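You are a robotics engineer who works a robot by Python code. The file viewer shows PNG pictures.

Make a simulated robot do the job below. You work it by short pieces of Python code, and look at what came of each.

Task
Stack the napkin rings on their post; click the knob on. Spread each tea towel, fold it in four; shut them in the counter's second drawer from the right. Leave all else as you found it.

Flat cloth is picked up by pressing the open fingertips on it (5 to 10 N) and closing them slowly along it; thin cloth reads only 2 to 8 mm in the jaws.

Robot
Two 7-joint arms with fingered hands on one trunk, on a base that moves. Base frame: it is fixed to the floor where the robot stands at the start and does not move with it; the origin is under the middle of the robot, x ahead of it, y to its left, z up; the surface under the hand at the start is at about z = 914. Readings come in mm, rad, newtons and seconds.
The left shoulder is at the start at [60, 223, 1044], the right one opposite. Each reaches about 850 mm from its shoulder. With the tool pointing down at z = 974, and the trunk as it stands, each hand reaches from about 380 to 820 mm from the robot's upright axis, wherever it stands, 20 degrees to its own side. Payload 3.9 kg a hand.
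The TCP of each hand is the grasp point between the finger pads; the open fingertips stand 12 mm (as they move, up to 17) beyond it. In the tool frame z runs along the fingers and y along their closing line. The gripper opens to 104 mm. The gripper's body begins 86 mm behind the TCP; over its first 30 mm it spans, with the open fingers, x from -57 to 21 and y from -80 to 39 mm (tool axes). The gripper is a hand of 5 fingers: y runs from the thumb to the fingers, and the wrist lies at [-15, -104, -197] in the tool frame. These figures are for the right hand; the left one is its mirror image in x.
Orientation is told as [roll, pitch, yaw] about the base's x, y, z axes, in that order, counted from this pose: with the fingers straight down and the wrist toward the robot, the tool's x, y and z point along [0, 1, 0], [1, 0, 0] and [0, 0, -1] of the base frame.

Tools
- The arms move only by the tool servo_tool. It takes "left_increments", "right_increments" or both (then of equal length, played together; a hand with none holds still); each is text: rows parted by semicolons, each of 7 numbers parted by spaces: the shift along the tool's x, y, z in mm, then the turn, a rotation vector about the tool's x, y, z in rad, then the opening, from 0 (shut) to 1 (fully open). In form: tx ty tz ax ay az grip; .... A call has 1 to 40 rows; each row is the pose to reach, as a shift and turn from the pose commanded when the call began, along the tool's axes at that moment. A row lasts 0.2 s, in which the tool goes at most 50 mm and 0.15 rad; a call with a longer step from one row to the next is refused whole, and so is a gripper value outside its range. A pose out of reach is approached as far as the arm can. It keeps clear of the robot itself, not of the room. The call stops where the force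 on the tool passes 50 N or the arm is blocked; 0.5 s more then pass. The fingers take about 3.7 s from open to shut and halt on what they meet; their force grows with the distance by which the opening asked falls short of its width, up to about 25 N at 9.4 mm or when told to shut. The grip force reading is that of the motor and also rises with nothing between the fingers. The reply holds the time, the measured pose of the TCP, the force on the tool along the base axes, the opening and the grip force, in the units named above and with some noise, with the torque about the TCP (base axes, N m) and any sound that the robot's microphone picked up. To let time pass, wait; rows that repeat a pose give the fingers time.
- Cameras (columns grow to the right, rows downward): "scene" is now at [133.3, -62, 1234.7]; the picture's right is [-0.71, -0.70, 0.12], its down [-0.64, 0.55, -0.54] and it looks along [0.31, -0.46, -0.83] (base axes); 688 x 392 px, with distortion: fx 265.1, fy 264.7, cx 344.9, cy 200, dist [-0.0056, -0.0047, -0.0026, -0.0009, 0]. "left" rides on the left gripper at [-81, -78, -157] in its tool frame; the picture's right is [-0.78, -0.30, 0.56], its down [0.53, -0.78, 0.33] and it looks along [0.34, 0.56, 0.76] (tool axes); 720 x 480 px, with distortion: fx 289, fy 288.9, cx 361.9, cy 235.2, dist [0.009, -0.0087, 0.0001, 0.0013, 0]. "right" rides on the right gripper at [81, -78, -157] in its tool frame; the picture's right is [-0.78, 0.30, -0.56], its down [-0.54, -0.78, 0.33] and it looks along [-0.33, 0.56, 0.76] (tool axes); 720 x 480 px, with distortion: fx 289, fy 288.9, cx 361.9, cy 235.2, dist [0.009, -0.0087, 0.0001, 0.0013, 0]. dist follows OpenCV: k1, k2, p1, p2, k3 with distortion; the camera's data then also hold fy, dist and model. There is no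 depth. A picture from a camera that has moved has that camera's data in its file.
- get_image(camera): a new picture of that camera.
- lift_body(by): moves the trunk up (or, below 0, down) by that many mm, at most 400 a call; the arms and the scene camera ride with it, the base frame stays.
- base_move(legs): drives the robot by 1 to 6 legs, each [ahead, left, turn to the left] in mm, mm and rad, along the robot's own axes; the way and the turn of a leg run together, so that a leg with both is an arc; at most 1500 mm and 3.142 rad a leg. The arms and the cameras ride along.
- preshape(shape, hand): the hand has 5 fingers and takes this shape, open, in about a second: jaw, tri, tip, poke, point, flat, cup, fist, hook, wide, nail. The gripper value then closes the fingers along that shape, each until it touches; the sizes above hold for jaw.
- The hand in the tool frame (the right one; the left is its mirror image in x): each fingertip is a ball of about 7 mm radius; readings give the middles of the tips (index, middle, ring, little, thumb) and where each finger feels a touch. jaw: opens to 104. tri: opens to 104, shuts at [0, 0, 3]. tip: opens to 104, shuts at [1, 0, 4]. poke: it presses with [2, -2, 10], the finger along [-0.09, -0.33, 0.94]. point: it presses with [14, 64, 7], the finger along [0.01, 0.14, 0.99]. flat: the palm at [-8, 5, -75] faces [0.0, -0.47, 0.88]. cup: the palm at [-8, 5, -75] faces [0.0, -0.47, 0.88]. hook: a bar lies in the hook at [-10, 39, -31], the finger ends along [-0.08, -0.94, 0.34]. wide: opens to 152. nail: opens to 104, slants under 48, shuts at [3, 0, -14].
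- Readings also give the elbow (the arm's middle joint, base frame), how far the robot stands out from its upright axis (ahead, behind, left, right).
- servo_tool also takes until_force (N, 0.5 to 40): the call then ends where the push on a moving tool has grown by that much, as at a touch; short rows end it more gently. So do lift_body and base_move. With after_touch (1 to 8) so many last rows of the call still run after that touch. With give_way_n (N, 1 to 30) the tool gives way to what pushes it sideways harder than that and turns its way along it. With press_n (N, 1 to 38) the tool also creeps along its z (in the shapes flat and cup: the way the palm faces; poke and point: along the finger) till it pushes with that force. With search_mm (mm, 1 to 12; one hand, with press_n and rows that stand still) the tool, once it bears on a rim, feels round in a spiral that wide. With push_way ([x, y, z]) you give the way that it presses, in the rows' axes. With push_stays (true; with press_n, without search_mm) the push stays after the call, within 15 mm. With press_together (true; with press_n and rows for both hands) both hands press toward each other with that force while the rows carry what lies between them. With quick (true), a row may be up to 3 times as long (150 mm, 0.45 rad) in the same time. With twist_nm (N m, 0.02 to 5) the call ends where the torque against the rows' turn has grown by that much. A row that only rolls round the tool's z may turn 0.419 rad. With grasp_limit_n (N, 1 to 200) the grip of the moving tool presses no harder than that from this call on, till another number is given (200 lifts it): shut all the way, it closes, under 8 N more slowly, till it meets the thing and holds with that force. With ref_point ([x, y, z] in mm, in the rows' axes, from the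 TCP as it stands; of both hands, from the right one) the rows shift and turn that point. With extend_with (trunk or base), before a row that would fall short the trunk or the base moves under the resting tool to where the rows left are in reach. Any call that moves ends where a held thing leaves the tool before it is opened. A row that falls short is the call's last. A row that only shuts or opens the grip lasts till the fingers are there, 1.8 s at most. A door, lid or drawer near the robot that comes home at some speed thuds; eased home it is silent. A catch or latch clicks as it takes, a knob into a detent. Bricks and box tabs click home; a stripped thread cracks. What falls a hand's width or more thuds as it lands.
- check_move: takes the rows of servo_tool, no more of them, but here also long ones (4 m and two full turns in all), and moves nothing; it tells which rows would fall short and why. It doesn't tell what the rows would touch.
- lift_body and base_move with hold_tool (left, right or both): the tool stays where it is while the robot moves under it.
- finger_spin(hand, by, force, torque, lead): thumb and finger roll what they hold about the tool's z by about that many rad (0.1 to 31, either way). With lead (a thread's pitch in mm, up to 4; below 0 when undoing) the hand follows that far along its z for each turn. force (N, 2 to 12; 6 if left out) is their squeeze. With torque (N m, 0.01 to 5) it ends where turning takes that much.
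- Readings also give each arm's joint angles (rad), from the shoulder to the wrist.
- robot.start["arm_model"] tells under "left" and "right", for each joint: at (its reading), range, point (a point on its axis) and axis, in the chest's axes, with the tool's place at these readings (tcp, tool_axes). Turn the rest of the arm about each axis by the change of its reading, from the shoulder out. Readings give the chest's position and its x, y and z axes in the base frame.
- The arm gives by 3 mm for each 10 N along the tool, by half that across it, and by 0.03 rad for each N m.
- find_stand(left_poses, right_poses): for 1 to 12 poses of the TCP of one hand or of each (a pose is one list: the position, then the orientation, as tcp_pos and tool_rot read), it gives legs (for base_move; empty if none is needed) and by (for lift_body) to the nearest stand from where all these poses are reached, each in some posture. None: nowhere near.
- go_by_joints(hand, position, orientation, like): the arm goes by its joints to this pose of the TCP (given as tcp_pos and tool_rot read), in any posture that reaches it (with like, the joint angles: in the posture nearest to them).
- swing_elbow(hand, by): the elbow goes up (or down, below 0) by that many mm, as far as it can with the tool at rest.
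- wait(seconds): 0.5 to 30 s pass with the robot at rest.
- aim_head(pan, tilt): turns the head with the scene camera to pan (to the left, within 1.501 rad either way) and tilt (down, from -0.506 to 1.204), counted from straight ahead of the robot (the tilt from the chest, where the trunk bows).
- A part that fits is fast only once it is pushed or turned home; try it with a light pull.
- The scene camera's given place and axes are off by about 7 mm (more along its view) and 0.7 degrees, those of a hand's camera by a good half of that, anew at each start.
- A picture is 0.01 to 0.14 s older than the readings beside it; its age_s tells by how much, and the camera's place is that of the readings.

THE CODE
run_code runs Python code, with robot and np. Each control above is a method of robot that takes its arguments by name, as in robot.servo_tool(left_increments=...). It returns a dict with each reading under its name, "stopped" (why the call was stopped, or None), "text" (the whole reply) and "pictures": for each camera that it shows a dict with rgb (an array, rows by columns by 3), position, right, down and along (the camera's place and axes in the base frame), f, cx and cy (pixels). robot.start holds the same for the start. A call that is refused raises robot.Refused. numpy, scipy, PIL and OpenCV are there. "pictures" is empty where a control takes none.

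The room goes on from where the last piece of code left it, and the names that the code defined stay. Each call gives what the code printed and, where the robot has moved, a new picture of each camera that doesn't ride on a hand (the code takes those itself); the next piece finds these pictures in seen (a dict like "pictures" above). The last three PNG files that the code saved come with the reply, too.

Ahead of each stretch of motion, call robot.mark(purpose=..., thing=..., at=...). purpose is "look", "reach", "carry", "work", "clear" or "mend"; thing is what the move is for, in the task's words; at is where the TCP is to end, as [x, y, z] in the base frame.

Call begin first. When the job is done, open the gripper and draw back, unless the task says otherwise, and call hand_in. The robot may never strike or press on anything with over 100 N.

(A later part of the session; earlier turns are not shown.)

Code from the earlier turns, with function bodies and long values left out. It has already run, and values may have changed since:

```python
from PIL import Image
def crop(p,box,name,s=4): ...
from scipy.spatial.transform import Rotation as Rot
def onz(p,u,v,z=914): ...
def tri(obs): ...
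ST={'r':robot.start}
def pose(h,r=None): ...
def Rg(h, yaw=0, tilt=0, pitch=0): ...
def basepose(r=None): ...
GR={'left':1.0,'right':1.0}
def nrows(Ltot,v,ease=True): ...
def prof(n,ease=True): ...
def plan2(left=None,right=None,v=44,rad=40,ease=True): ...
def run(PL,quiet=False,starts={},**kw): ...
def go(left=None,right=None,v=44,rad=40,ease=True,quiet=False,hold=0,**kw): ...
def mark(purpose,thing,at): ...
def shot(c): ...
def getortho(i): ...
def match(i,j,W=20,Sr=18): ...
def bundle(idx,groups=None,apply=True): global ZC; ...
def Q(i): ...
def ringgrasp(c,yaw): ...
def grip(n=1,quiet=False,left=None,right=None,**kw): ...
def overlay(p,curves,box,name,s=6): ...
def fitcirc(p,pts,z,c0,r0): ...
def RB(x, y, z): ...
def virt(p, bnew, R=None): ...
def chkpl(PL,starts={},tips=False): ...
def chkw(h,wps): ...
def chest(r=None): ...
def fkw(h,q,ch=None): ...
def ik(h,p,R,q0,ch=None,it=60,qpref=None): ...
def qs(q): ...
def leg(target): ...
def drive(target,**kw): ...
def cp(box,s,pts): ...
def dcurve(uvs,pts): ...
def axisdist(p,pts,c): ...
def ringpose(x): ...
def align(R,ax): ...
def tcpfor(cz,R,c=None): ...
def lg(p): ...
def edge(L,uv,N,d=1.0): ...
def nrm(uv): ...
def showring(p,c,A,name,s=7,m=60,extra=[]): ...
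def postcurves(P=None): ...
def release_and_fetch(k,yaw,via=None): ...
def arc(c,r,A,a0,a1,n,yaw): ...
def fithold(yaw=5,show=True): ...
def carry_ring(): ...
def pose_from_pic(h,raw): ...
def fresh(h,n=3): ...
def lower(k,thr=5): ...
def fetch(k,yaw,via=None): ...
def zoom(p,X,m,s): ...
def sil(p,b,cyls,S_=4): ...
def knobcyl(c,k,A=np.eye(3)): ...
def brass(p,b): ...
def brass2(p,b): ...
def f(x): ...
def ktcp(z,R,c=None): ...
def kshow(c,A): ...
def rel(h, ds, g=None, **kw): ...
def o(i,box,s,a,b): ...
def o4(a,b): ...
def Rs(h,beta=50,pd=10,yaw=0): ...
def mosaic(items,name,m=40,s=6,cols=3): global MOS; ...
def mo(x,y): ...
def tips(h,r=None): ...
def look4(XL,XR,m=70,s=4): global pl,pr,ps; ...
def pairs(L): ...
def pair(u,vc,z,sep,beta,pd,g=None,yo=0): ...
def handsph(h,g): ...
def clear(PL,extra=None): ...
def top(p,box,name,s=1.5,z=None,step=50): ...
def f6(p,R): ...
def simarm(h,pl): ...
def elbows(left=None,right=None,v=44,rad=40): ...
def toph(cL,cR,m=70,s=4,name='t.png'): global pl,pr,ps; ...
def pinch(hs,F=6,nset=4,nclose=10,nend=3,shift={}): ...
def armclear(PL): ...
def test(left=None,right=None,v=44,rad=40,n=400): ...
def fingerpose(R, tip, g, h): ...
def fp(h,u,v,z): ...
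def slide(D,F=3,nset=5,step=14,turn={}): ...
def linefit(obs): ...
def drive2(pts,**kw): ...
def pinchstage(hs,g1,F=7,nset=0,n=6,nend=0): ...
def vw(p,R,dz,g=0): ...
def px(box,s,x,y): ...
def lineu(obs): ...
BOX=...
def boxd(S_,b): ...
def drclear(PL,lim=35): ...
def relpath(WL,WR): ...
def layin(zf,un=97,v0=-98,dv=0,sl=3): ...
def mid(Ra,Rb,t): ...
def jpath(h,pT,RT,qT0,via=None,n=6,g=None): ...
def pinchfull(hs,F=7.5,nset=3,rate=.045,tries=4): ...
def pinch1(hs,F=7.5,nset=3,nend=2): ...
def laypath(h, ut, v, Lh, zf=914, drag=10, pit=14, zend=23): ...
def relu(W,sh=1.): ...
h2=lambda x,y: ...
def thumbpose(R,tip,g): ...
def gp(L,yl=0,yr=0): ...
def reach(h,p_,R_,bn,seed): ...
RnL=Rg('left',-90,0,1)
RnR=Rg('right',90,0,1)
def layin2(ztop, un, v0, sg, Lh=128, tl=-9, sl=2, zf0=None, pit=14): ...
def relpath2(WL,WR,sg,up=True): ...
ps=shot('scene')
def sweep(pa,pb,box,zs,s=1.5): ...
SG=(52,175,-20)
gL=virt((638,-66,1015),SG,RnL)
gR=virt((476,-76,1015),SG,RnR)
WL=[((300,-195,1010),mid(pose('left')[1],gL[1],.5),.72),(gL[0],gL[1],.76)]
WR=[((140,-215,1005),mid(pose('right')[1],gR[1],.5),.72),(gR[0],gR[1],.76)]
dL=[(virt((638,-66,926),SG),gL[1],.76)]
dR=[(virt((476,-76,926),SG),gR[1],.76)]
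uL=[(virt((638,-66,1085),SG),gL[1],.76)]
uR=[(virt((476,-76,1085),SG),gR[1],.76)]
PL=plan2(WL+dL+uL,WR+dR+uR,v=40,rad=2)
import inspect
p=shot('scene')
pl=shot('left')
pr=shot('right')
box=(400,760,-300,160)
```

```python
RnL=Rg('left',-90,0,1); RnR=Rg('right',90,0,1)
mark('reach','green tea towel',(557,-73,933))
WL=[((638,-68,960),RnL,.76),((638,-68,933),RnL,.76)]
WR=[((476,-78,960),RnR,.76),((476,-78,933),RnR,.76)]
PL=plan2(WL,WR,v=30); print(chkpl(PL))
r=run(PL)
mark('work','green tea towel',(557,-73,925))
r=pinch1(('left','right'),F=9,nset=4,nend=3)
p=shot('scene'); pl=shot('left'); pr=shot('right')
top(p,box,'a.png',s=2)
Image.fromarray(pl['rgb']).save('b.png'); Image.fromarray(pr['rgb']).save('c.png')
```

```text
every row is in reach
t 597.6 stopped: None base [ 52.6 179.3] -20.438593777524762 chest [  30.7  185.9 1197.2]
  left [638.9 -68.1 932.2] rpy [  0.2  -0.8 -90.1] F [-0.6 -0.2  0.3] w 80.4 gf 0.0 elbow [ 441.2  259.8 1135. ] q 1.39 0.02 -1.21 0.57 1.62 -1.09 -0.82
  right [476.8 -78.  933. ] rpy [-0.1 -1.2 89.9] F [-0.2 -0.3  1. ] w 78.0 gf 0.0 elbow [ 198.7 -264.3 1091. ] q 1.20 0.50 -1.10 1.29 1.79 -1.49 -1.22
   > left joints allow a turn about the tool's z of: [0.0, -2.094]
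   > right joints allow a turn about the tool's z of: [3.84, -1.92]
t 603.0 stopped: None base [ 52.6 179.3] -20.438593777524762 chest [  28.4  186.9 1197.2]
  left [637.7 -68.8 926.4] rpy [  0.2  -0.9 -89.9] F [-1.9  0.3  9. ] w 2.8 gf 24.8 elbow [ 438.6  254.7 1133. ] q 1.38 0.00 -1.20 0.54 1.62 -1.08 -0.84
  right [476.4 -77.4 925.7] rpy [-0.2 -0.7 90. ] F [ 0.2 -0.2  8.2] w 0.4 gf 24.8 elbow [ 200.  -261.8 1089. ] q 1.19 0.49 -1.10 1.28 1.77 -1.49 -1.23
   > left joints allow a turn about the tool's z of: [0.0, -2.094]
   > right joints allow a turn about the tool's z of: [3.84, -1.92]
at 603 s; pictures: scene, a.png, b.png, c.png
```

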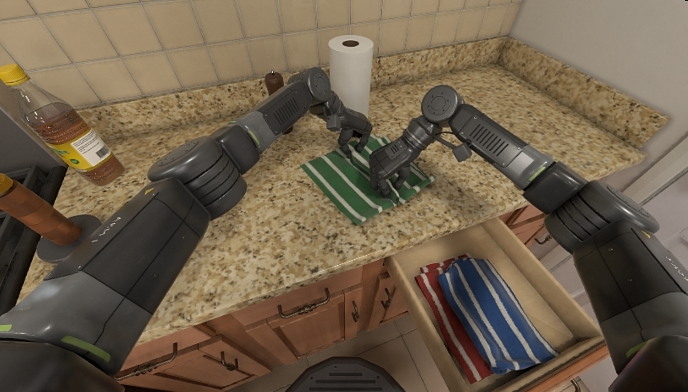

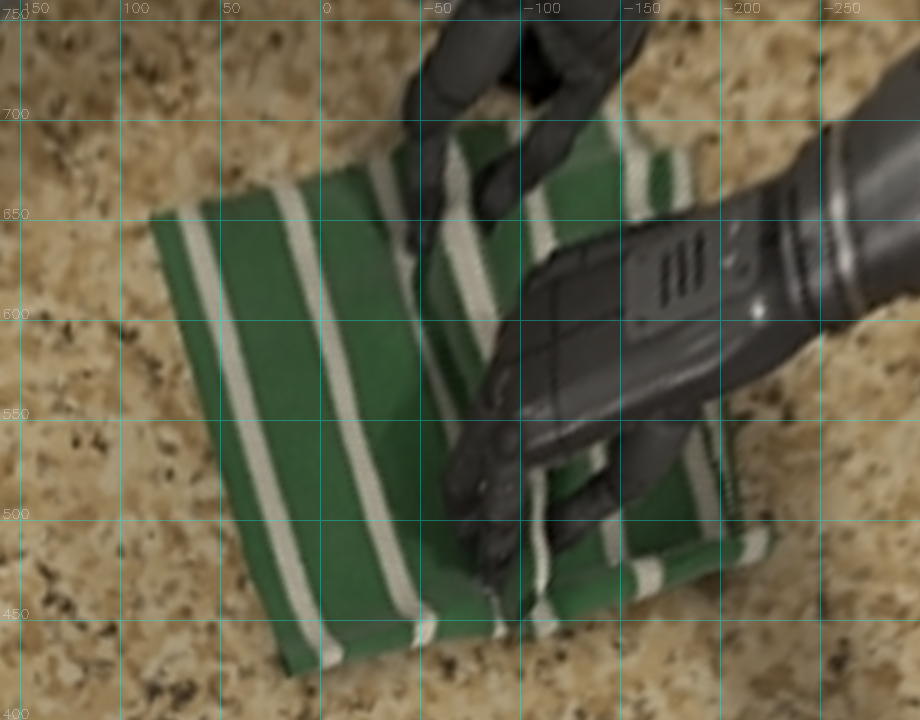

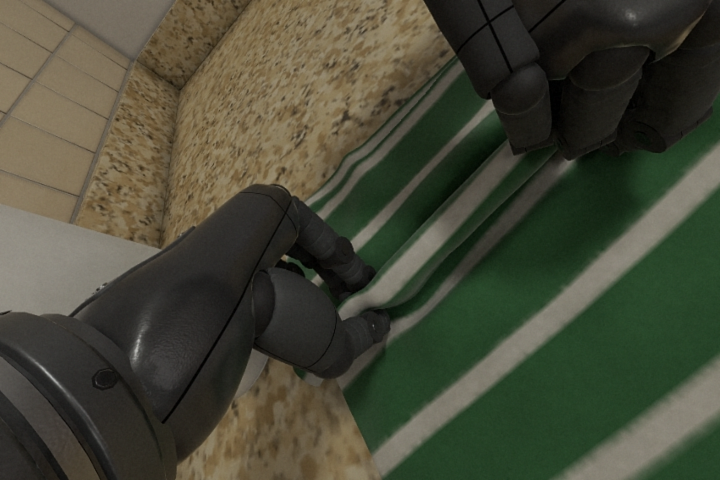

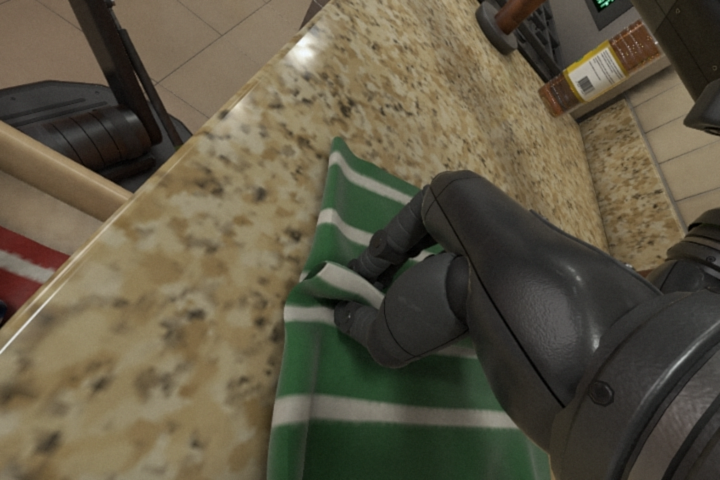

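```python
for h in ('left','right'): print(h,tips(h))
print([l for l in ST['r']['text'].split('\n') if 'tip' in l])
box=(400,760,-260,130)
top(pl,box,'b.png',s=2.5)
top(pr,box,'c.png',s=2.5)
top(p,box,'a.png',s=2.5)
```

```text
left [[630.1 -63.6 925.6]
 [647.3 -61.8 924.8]
 [662.1 -62.3 990.9]
 [674.4 -61.3 997. ]
 [636.2 -47.9 924.9]]
right [[468.9 -82.1 923.4]
 [485.5 -82.  925.1]
 [501.  -84.5 989.3]
 [512.9 -84.1 995.6]
 [476.3 -96.  923.2]]
['left_fingertips: [[-7.6, -5.3, 0.7], [9.6, -7.1, 1.5], [24.6, -5.5, -64.5], [37.0, -6.4, -70.6], [-1.5, -21.0, 1.2]]', 'right_fingertips: [[7.5, -4.7, 2.2], [-9.1, -4.6, 0.6], [-24.8, -6.3, -63.6], [-36.7, -5.8, -69.9], [0.1, -18.6, 2.3]]']
at 603 s; pictures: b.png, c.png, a.png
```

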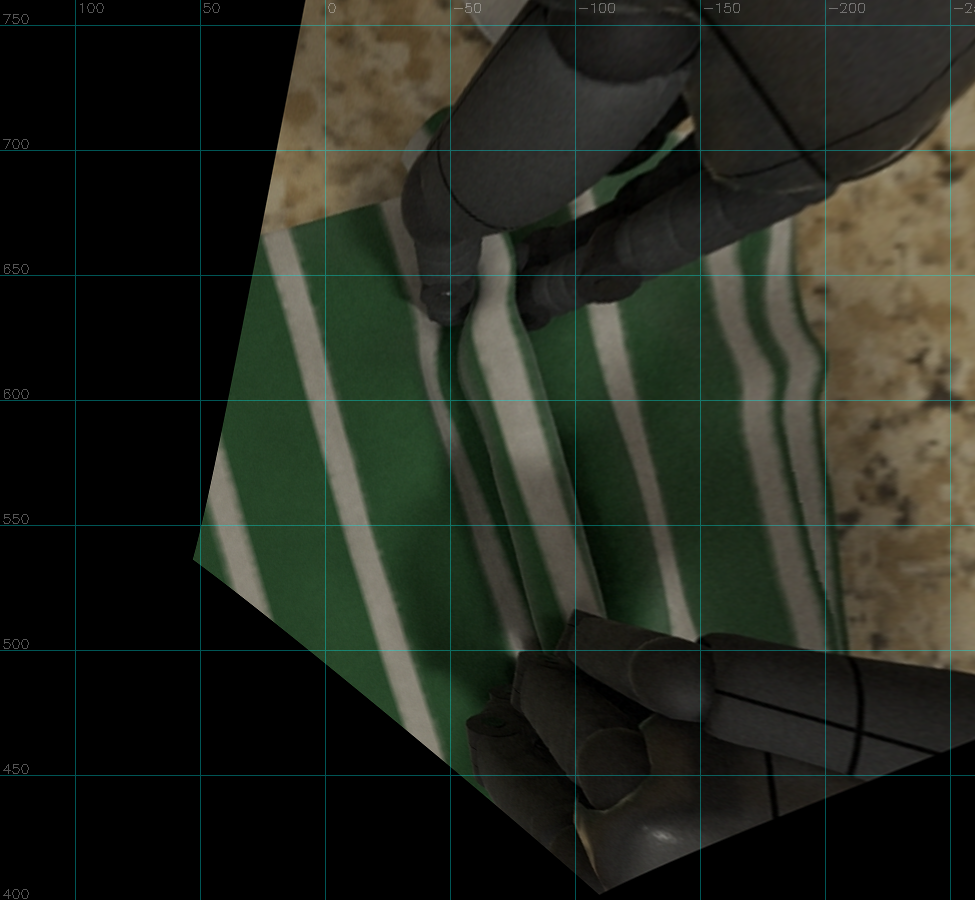

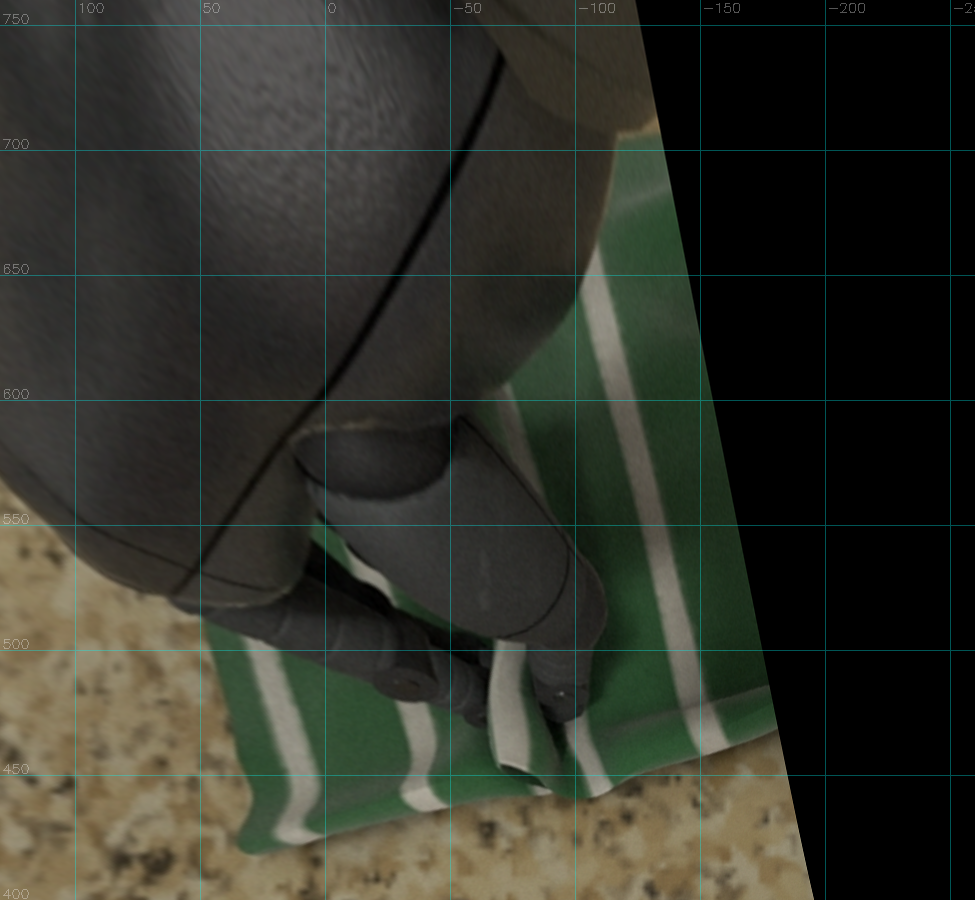

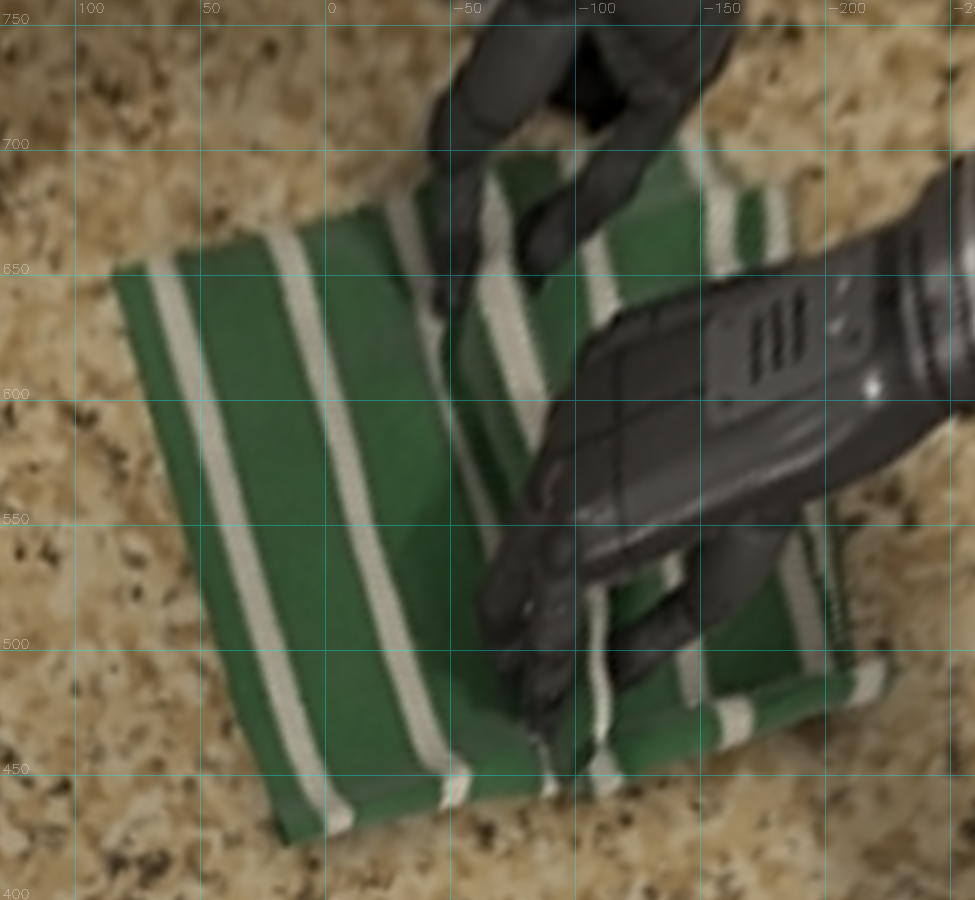

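```python
mark('work','green tea towel',(555,-73,1088))
pL=pose('left')[0]; pR=pose('right')[0]
WL=[((637.5,-69,950),RnL,0),((636,-76,1088),RnL,0)]
WR=[((476.5,-77,950),RnR,0),((476,-70,1088),RnR,0)]
PL=plan2(WL,WR,v=24); print(chkpl(PL))
r=run(PL)
for h in ('left','right'): print(h,tips(h)[[0,1,4]])
p=shot('scene'); pl=shot('left'); pr=shot('right')
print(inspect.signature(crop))
Image.fromarray(pl['rgb']).save('b.png'); Image.fromarray(pr['rgb']).save('c.png')
Image.fromarray(p['rgb'][20:250,220:520]).resize((1200,920),Image.LANCZOS).save('a.png')
```

```text
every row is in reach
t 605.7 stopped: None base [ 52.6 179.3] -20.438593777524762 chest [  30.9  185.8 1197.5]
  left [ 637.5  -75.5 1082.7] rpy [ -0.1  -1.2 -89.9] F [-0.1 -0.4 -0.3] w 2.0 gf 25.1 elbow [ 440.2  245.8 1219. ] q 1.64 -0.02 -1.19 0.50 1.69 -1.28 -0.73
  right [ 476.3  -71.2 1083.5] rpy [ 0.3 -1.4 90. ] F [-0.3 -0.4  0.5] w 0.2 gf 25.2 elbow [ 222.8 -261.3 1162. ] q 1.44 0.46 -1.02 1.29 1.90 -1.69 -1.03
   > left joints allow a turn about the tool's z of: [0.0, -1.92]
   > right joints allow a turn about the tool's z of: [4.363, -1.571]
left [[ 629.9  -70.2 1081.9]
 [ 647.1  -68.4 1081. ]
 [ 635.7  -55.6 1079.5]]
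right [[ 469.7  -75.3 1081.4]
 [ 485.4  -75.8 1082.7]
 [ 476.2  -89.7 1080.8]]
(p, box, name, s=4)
at 606 s; pictures: scene, b.png, c.png, a.png
```

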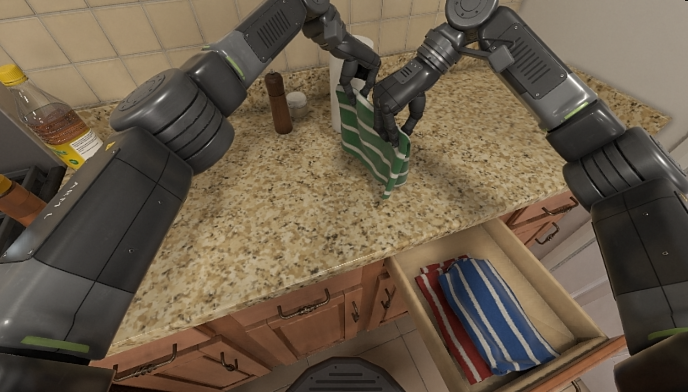

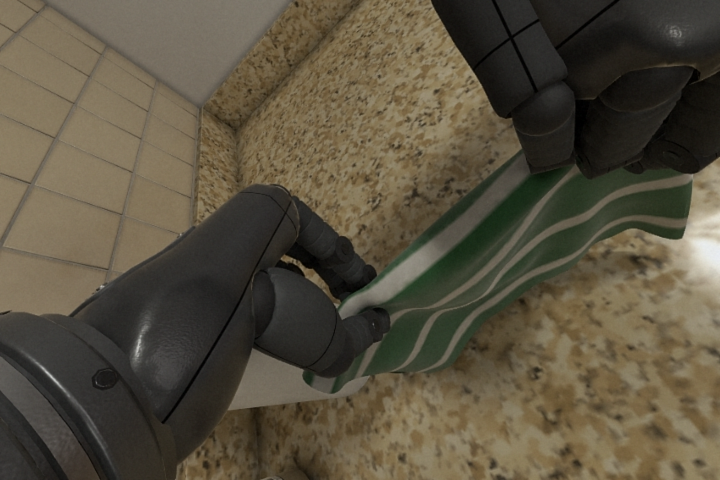

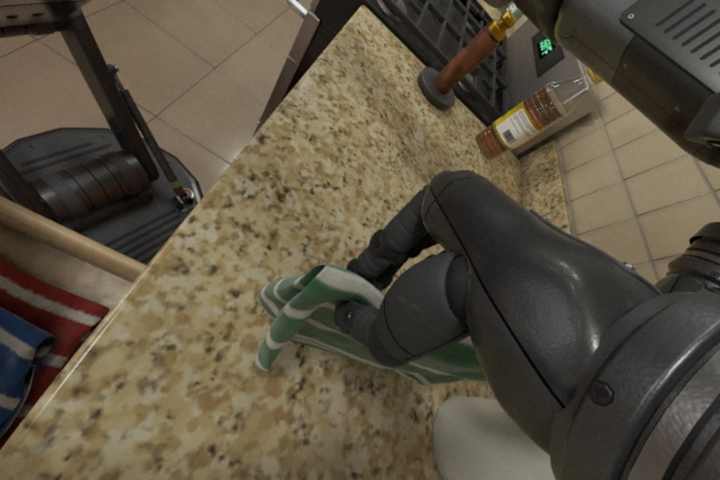

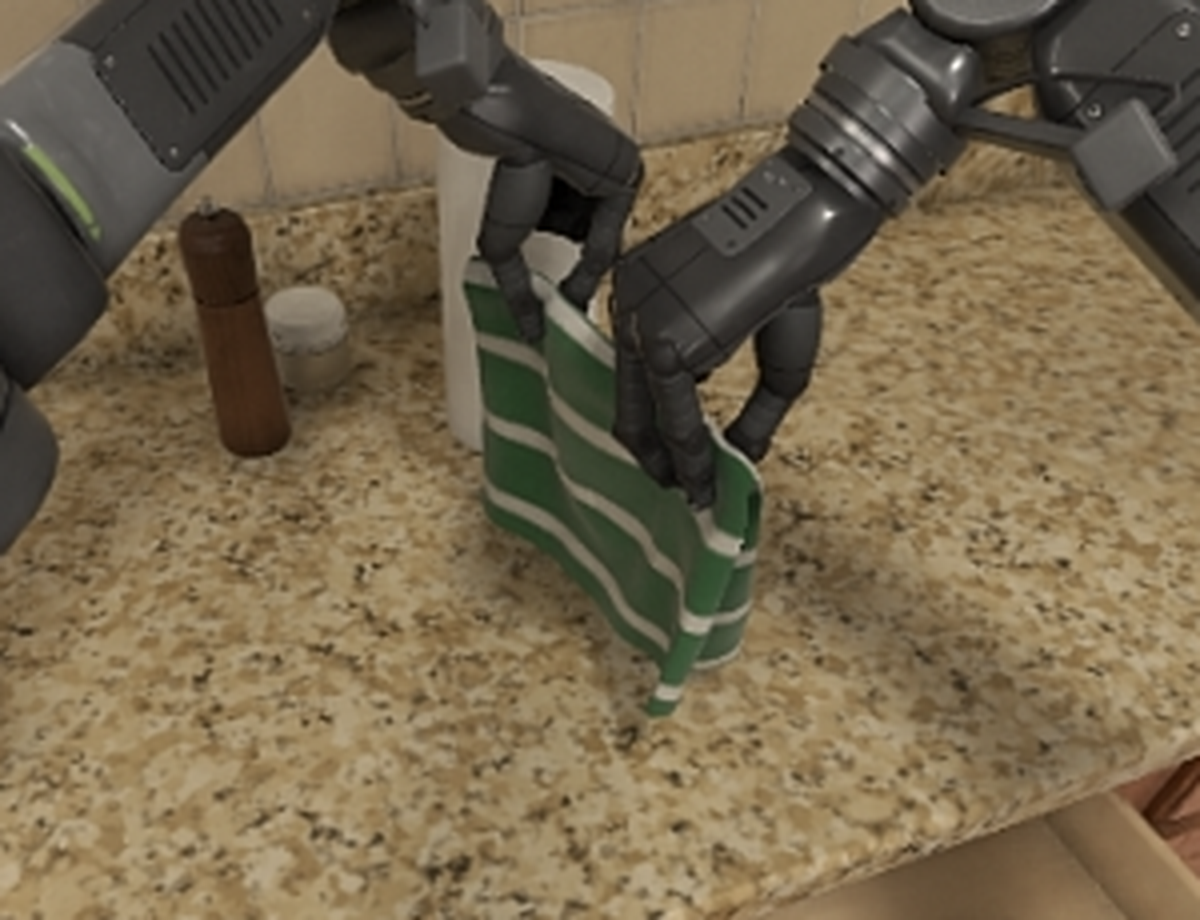

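```python
print(BOX)
crop(pr,(220,240,420,400),'c.png',s=5)
```

```text
{'dL': ((50, 500), (-70, -56), (740, 817)), 'dR': ((50, 500), (-387, -373), (740, 817)), 'dF': ((45, 62), (-387, -56), (740, 817)), 'dP': ((25, 46), (-404, -43), (735, 849)), 'floor': ((45, 500), (-387, -56), (740, 758)), 'ctr': ((338, 960), (-850, 668), (872, 914)), 'cab': ((365, 960), (-850, 668), (835, 900))}
at 606 s; pictures: c.png
```

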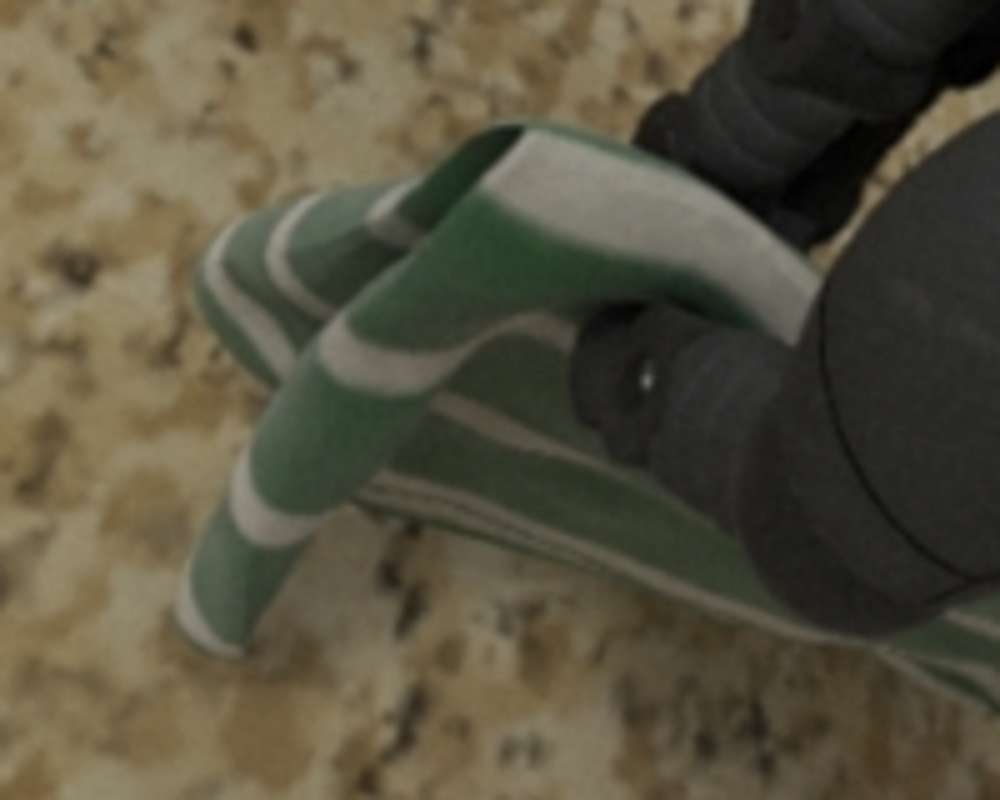

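```python
print('left half', tri([(p,385,198),(pr,260,295),(pl,683,238)]))
print('right half', tri([(p,403.7,183.7),(pr,261,369)]))
print('apex', tri([(p,220+760/4,20+495/4),(pr,220+525/5,240+128/5)]))
print('far corner', tri([(p,220+487/4,20+518/4),(pl,420,372)]))
```

```text
left half (array([445.7, -58.3, 948.1]), [4.6, 5.6, 9.2])
right half (array([ 476.6, -123.2,  945.9]), [2.2, 2.2])
apex (array([ 440.4,  -85. , 1103.6]), [4.1, 4.1])
far corner (array([696.6, -47.5, 896. ]), [2.1, 2.1])
at 606 s; pictures: none, as the robot has not moved
```

```python
mark('carry','green tea towel',(184,-180,804))
r=drive2([(-160,165,0),(-258,60,0),(-260,-182,0)])
for h in ('left','right'): print(h,tips(h)[[0,1,4]])
p=shot('scene'); pl=shot('left'); pr=shot('right')
Image.fromarray(pl['rgb']).save('b.png'); Image.fromarray(pr['rgb']).save('c.png')
top(p,(0,450,-450,0),'a.png',s=2,z=765)
```

```text
t 611.0 stopped: None base [-262.  -175.4] -0.15588782989361763 chest [-284.4 -180.4 1197.5]
  left [ 374.9 -217.6 1082.7] rpy [ -0.1  -1.2 -69.8] F [-0.1  0.1  0.3] w 1.8 gf 25.1 elbow [  80.3   17.6 1219. ] q 1.64 -0.02 -1.19 0.50 1.69 -1.28 -0.73
  right [ 222.3 -269.4 1083.2] rpy [  0.3  -1.4 110.1] F [ 0.1 -0.2  0.5] w 0.0 gf 24.8 elbow [  49.4 -534.1 1162. ] q 1.44 0.46 -1.02 1.29 1.90 -1.69 -1.03
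left [[ 366.  -215.2 1081.9]
 [ 381.5 -207.6 1081. ]
 [ 365.9 -199.  1081. ]]
right [[ 216.4 -275.3 1081.4]
 [ 232.3 -270.  1081.5]
 [ 227.7 -287.2 1081. ]]
at 612 s; pictures: scene, b.png, c.png, a.png
```

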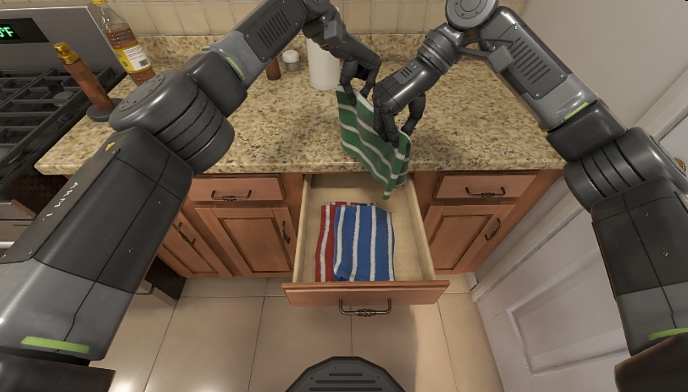

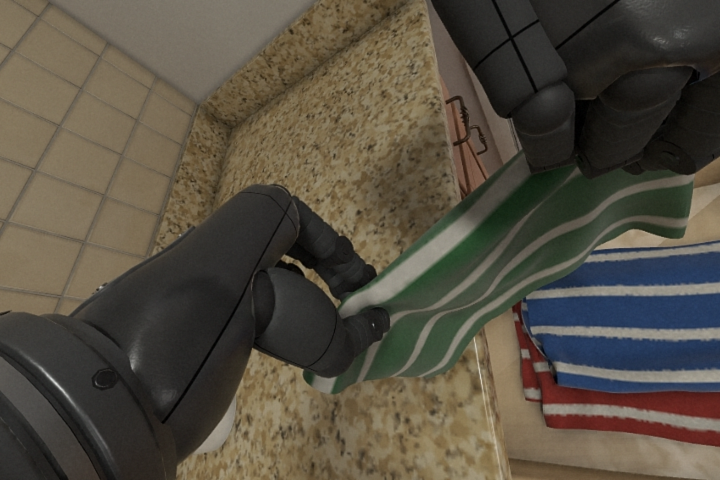

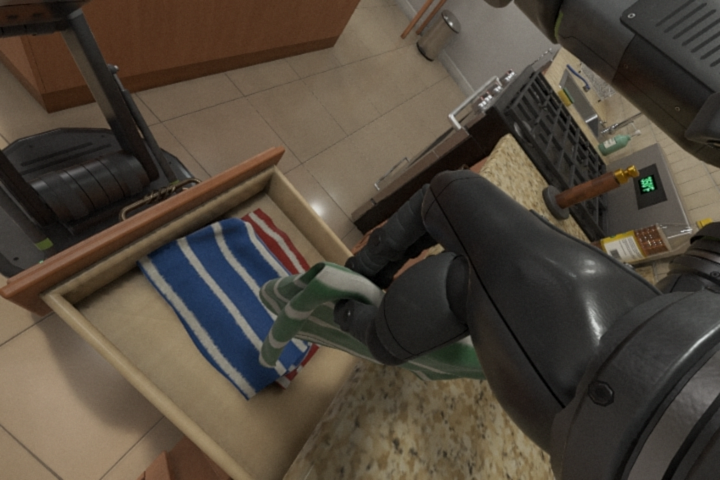

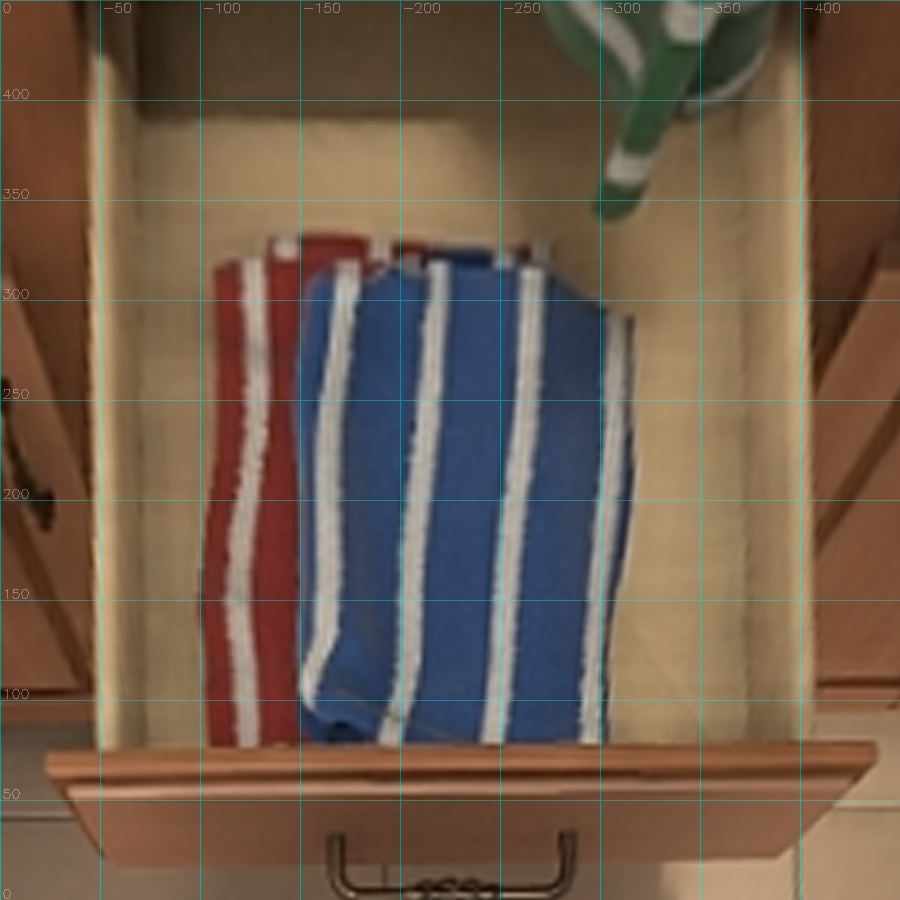

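```python
v0=-318; sg=1
WL,WR=layin2(778,103,v0,sg,zf0=763)
WL=[((290,-285,1078),Rg('left',-86,-3,0),0)]+[(np.array(a)+[0,-10,0],b,c) for a,b,c in WL[1:]]
WR=[((131,-283,1078),Rg('right',94,-1,0),0)]+[(np.array(a)+[0,9,0],b,c) for a,b,c in WR[1:]]
WL.insert(1,((263,-322,1020),Rg('left',-90,-6,0),0)); WR.insert(1,((104,-303,1020),Rg('right',90,-2,0),0))
for a,b in zip(WL,WR): print(np.round(a[0]),np.round(b[0]))
PL=plan2(WL,WR,v=27); PR_=relpath2(WL,WR,sg)
print(len(PL['left']),chkpl(PL),drclear(PL),armclear(PL))
print(drclear(PR_))
for i in range(0,len(PL['left']),2): print(i,np.round(PL['left'][i][0]),np.round(PL['right'][i][0]),round(np.linalg.norm(PL['left'][i][0]-PL['right'][i][0])))
```

```text
[ 290 -285 1078] [ 131 -283 1078]
[ 263 -322 1020] [ 104 -303 1020]
[ 262. -328.  953.] [ 103 -309  953]
[ 262. -325.  909.] [ 103 -306  909]
[ 262. -280.  875.] [ 103. -261.  875.]
[ 262. -226.  828.] [ 103 -207  828]
[ 262. -190.  804.] [ 103 -171  804]
19 every row is in reach {'l:floor': 34, 'l:ctr': 28, 'r:dF': 23, 'r:dP': 33, 'r:floor': 33} {}
{'l:dL': 27, 'l:floor': 30, 'l:ctr': 28, 'r:dL': 2, 'r:dF': 23, 'r:dP': 33, 'r:floor': 29}
0 [ 364. -227. 1082.] [ 209. -271. 1082.] 161
2 [ 322. -259. 1080.] [ 160. -279. 1080.] 164
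4 [ 288. -290. 1066.] [ 123. -289. 1059.] 165
6 [ 268. -315. 1027.] [ 106. -302. 1015.] 163
8 [ 263. -326.  977.] [ 103. -308.  966.] 161
10 [ 262. -326.  925.] [ 103. -305.  917.] 161
12 [ 262. -296.  887.] [ 103. -271.  883.] 161
14 [ 262. -255.  853.] [ 103. -233.  851.] 161
16 [ 262. -214.  820.] [ 103. -194.  819.] 160
18 [ 262. -190.  804.] [ 103. -171.  804.] 160
at 613 s; pictures: scene
```

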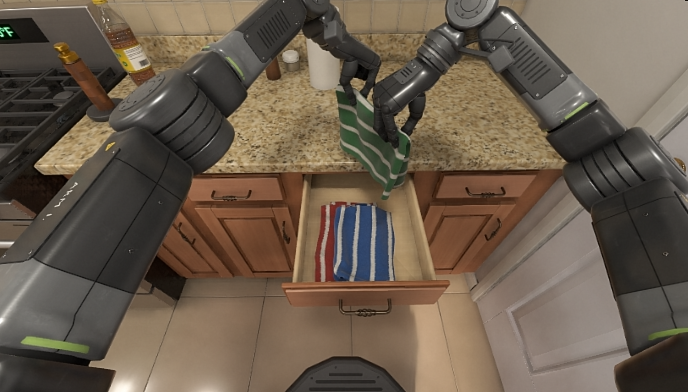

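```python
from scipy.interpolate import PchipInterpolator
def plansync(WL,WR,v=27):
    S={}
    for h,W in(('left',WL),('right',WR)):
        p0,R0_=pose(h); S[h]=(np.array([p0]+[np.array(w[0],float) for w in W]),[R0_]+[w[1] for w in W],[GR[h]]+[w[2] for w in W])
    d=np.maximum(*[np.linalg.norm(np.diff(S[h][0],axis=0),axis=1) for h in S]); s=np.r_[0,np.cumsum(d)]
    n=nrows(s[-1],v,True); x=prof(n,True)*s[-1]; out={}
    for h,(P,Rs,G) in S.items():
        rv=np.array([Rot.from_matrix(R@Rs[-1].T).as_rotvec() for R in Rs])
        Pi=PchipInterpolator(s,P)(x); ri=PchipInterpolator(s,rv)(x); gi=np.interp(x,s,G)
        out[h]=[(Pi[i],Rot.from_rotvec(ri[i]).as_matrix()@Rs[-1],gi[i]) for i in range(n)]
    return out
v0=-324; sg=1
WL,WR=layin2(778,103,v0,sg,zf0=763)
WL=[((290,-287,1076),Rg('left',-86,-3,0),0),((263,-324,1020),Rg('left',-90,-6,0),0)]+[(np.array(a)+[0,-8,0],b,c) for a,b,c in WL[1:]]
WR=[((130,-291,1076),Rg('right',94,-1,0),0),((104,-311,1020),Rg('right',90,-2,0),0)]+[(np.array(a)+[0,7,0],b,c) for a,b,c in WR[1:]]
PL=plansync(WL,WR,v=25); PR_=relpath2(WL,WR,sg)
print(len(PL['left']),chkpl(PL),drclear(PL),armclear(PL))
print(drclear(PR_))
for i in range(0,len(PL['left']),1): print(i,np.round(PL['left'][i][0]),np.round(PL['right'][i][0]),round(np.linalg.norm(PL['left'][i][0]-PL['right'][i][0])))
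```

```text
21 every row is in reach {'l:floor': 34, 'l:ctr': 28, 'r:dF': 23, 'r:dP': 33, 'r:floor': 33} {}
{'l:dL': 31, 'l:floor': 30, 'l:ctr': 28, 'r:dL': 9, 'r:dF': 23, 'r:dP': 33, 'r:floor': 29}
0 [ 362. -227. 1083.] [ 208. -271. 1083.] 160
1 [ 340. -243. 1082.] [ 184. -276. 1082.] 160
2 [ 321. -258. 1081.] [ 163. -280. 1081.] 160
3 [ 305. -272. 1079.] [ 145. -285. 1079.] 160
4 [ 291. -286. 1076.] [ 131. -290. 1076.] 160
5 [ 279. -300. 1067.] [ 119. -297. 1067.] 160
6 [ 269. -314. 1046.] [ 109. -305. 1046.] 160
7 [ 263. -323. 1023.] [ 104. -310. 1023.] 159
8 [ 263. -328. 1001.] [ 104. -314. 1001.] 160
9 [ 262. -331.  977.] [ 103. -316.  977.] 160
10 [ 262. -332.  953.] [ 103. -317.  953.] 160
11 [ 262. -331.  928.] [ 103. -316.  928.] 160
12 [ 262. -328.  907.] [ 103. -313.  907.] 160
13 [ 262. -312.  892.] [ 103. -297.  892.] 160
14 [ 262. -289.  879.] [ 103. -274.  879.] 160
15 [ 262. -270.  864.] [ 103. -255.  864.] 160
16 [ 262. -253.  847.] [ 103. -238.  847.] 160
17 [ 262. -235.  832.] [ 103. -220.  832.] 160
18 [ 262. -216.  818.] [ 103. -201.  818.] 160
19 [ 262. -201.  808.] [ 103. -186.  808.] 160
20 [ 262. -194.  804.] [ 103. -179.  804.] 160
at 613 s; pictures: scene
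```

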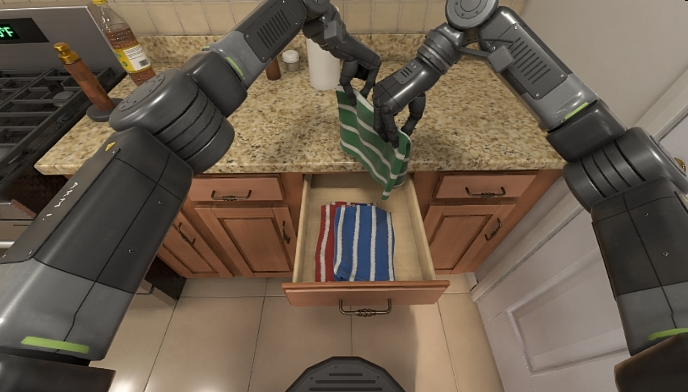

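```python
mark('carry','green tea towel',(183,-186,804))
r=run({h:PL[h][:11] for h in PL})
p=shot('scene'); pl=shot('left'); pr=shot('right')
Image.fromarray(pl['rgb']).save('b.png'); Image.fromarray(pr['rgb']).save('c.png')
crop(p,(270,120,500,320),'a.png',s=4.5)
```

```text
t 616.7 stopped: None base [-262.  -175.4] -0.15588782989361763 chest [-285.7 -180.4 1197.6]
  left [ 262.2 -330.5  953.2] rpy [  8.1   0.1 -89.9] F [ 0.2 -0.7  0. ] w 1.8 gf 25.2 elbow [  74.5   23.2 1131. ] q 1.38 0.00 -1.34 1.06 1.52 -1.04 -0.65
  right [ 102.5 -316.2  952.8] rpy [-2.5  0.2 90.1] F [-0.2 -0.5  0.5] w 0.0 gf 24.6 elbow [ -69.4 -657.1 1095. ] q 1.03 0.94 -1.03 2.06 1.63 -1.22 -0.61
   > left joints allow a turn about the tool's z of: [0.524, -1.571]
   > right joints allow a turn about the tool's z of: [2.793, -1.571]
Traceback (most recent call last):
  File "code193", line 5, in <module>
    crop(p,(270,120,500,320),'a.png',s=4.5)
    ~~~~^^^^^^^^^^^^^^^^^^^^^^^^^^^^^^^^^^^
  File "code4", line 4, in crop
    im=im.resize((im.width*s,im.height*s),Image.BICUBIC); im.save(name)
TypeError: 'float' object cannot be interpreted as an integer
at 617 s; pictures: scene, b.png, c.png
```

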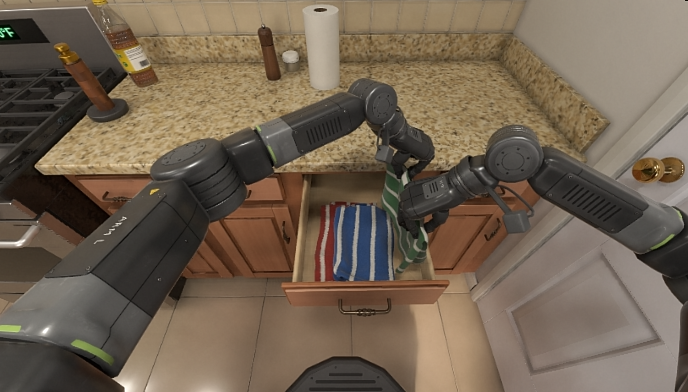

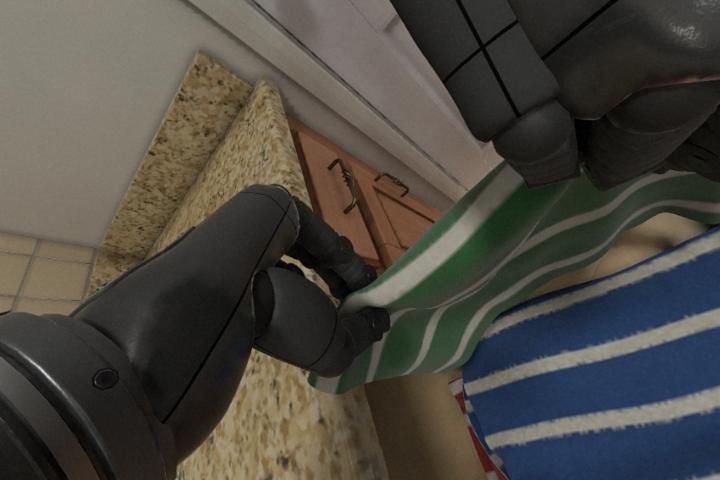

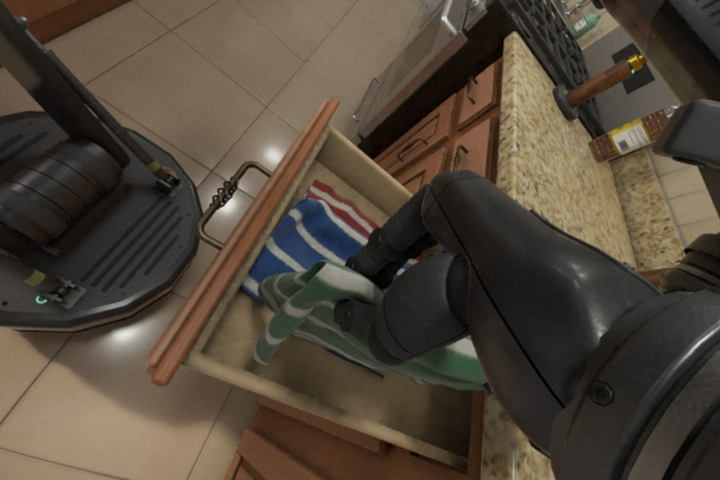

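```python
r=run({h:PL[h][11:] for h in PL})
p=shot('scene'); pl=shot('left'); pr=shot('right')
Image.fromarray(pl['rgb']).save('b.png'); Image.fromarray(pr['rgb']).save('c.png')
crop(p,(270,120,500,320),'a.png',s=4)
for h in ('left','right'): print(h,tips(h)[[0,1,4]])
```

```text
t 620.2 stopped: None base [-262.  -175.4] -0.15588782989361763 chest [-285.6 -178.4 1197.2]
  left [ 262.4 -194.3  803.6] rpy [  9.2 -13.7 -92.2] F [-0.8 -0.1 -0.1] w 1.8 gf 24.7 elbow [  12.4  137.2 1018. ] q 0.96 0.35 -1.18 1.14 1.74 -0.86 -1.26
  right [ 103.8 -177.4  805.2] rpy [-3.1 13.7 89.4] F [ 0.4 -0.3  0.9] w 0.0 gf 25.3 elbow [   1.3 -516.1 1018. ] q 0.96 0.41 -1.35 1.77 1.07 -1.22 -0.32
   > left joints allow a turn about the tool's z of: [1.047, -0.349]
   > right joints allow a turn about the tool's z of: [2.094, -1.745]
left [[ 255.2 -189.3  800.5]
 [ 272.4 -187.8  802. ]
 [ 261.7 -175.4  797.6]]
right [[  96.3 -181.3  803.9]
 [ 112.5 -183.3  805.3]
 [ 102.7 -195.9  807.8]]
at 620 s; pictures: scene, b.png, c.png, a.png
```

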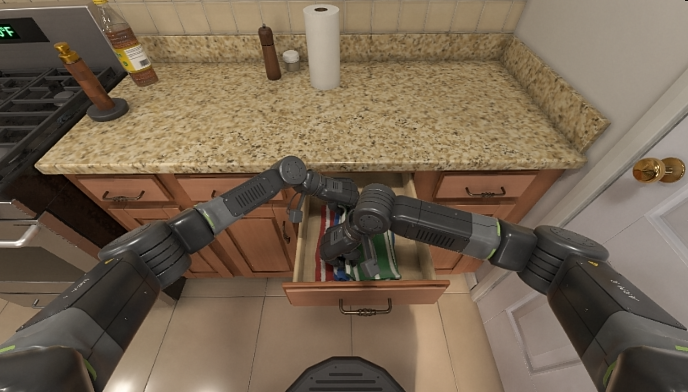

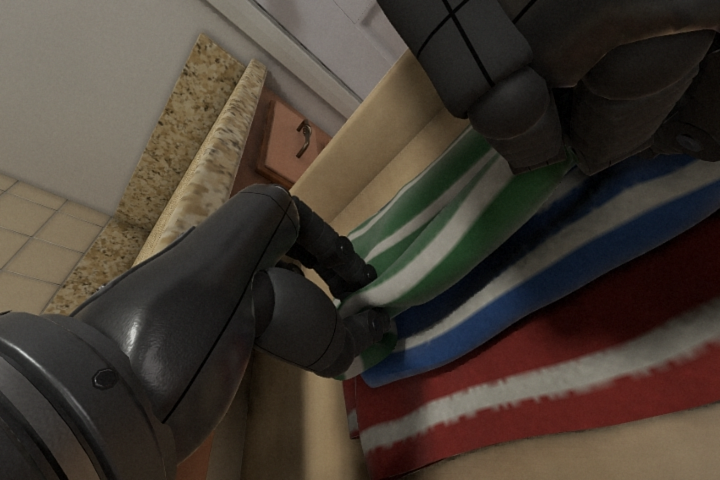

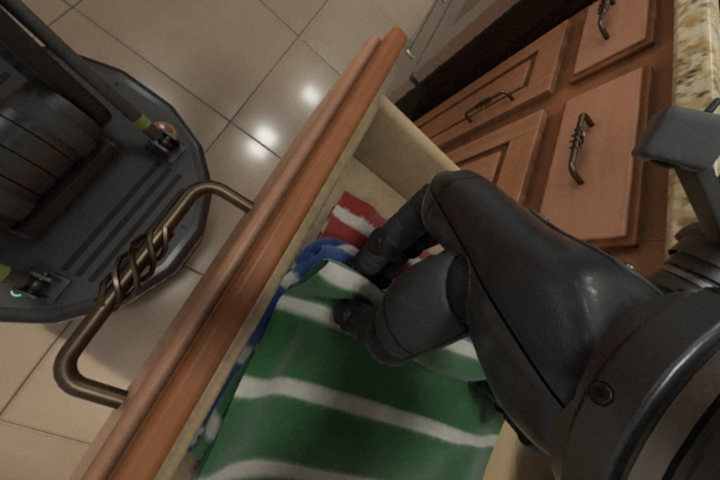

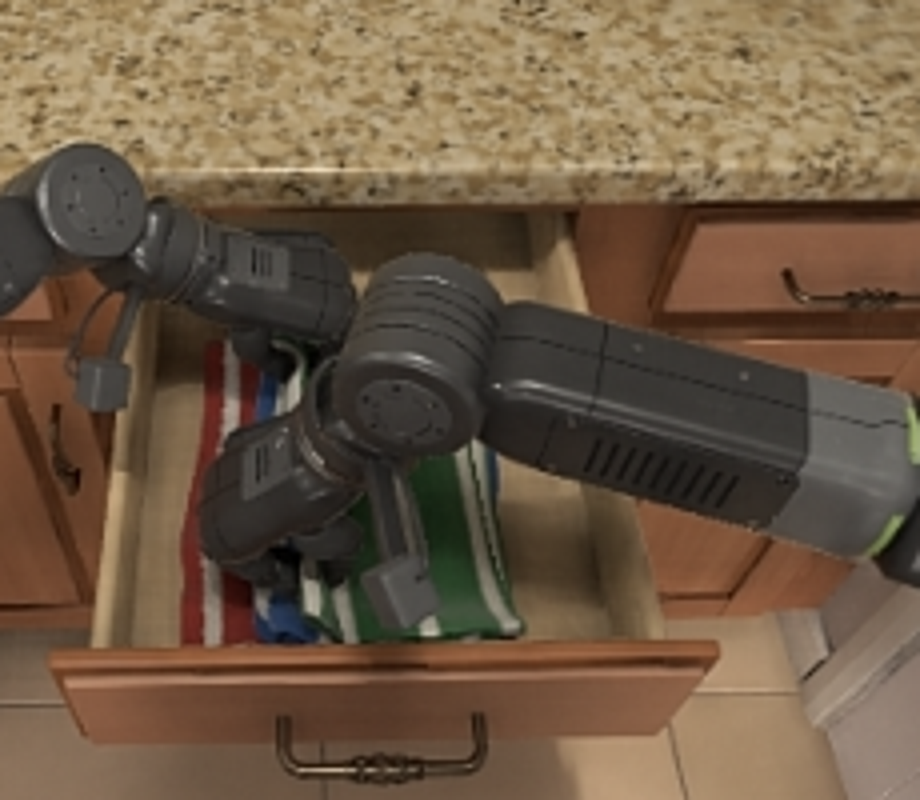

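```python
print(chkpl(PR_))
mark('clear','green tea towel',(183,-160,979))
r=run(PR_)
p=shot('scene'); pl=shot('left'); pr=shot('right')
Image.fromarray(pl['rgb']).save('b.png'); Image.fromarray(pr['rgb']).save('c.png')
top(p,(0,450,-450,0),'a.png',s=2,z=775)
```

```text
every row is in reach
t 624.4 stopped: None base [-262.  -175.4] -0.15588782989361763 chest [-285.4 -177.9 1197.5]
  left [ 262.3 -166.9  979.1] rpy [  9.1 -14.3 -92.2] F [ 0.2 -0.  -0.1] w 68.8 gf 0.0 elbow [  31.1  186.6 1095. ] q 1.22 0.51 -1.12 1.43 1.77 -1.04 -0.94
  right [ 102.8 -153.8  978.7] rpy [-3.2 14.2 88.9] F [ 0.6 -0.1  0.8] w 67.4 gf 0.1 elbow [  51.  -486.7 1094. ] q 1.24 0.32 -1.17 1.89 1.31 -1.53 -0.12
   > left joints allow a turn about the tool's z of: [2.269, -1.571]
   > right joints allow a turn about the tool's z of: [2.967, -1.745]
at 624 s; pictures: scene, b.png, c.png, a.png
```

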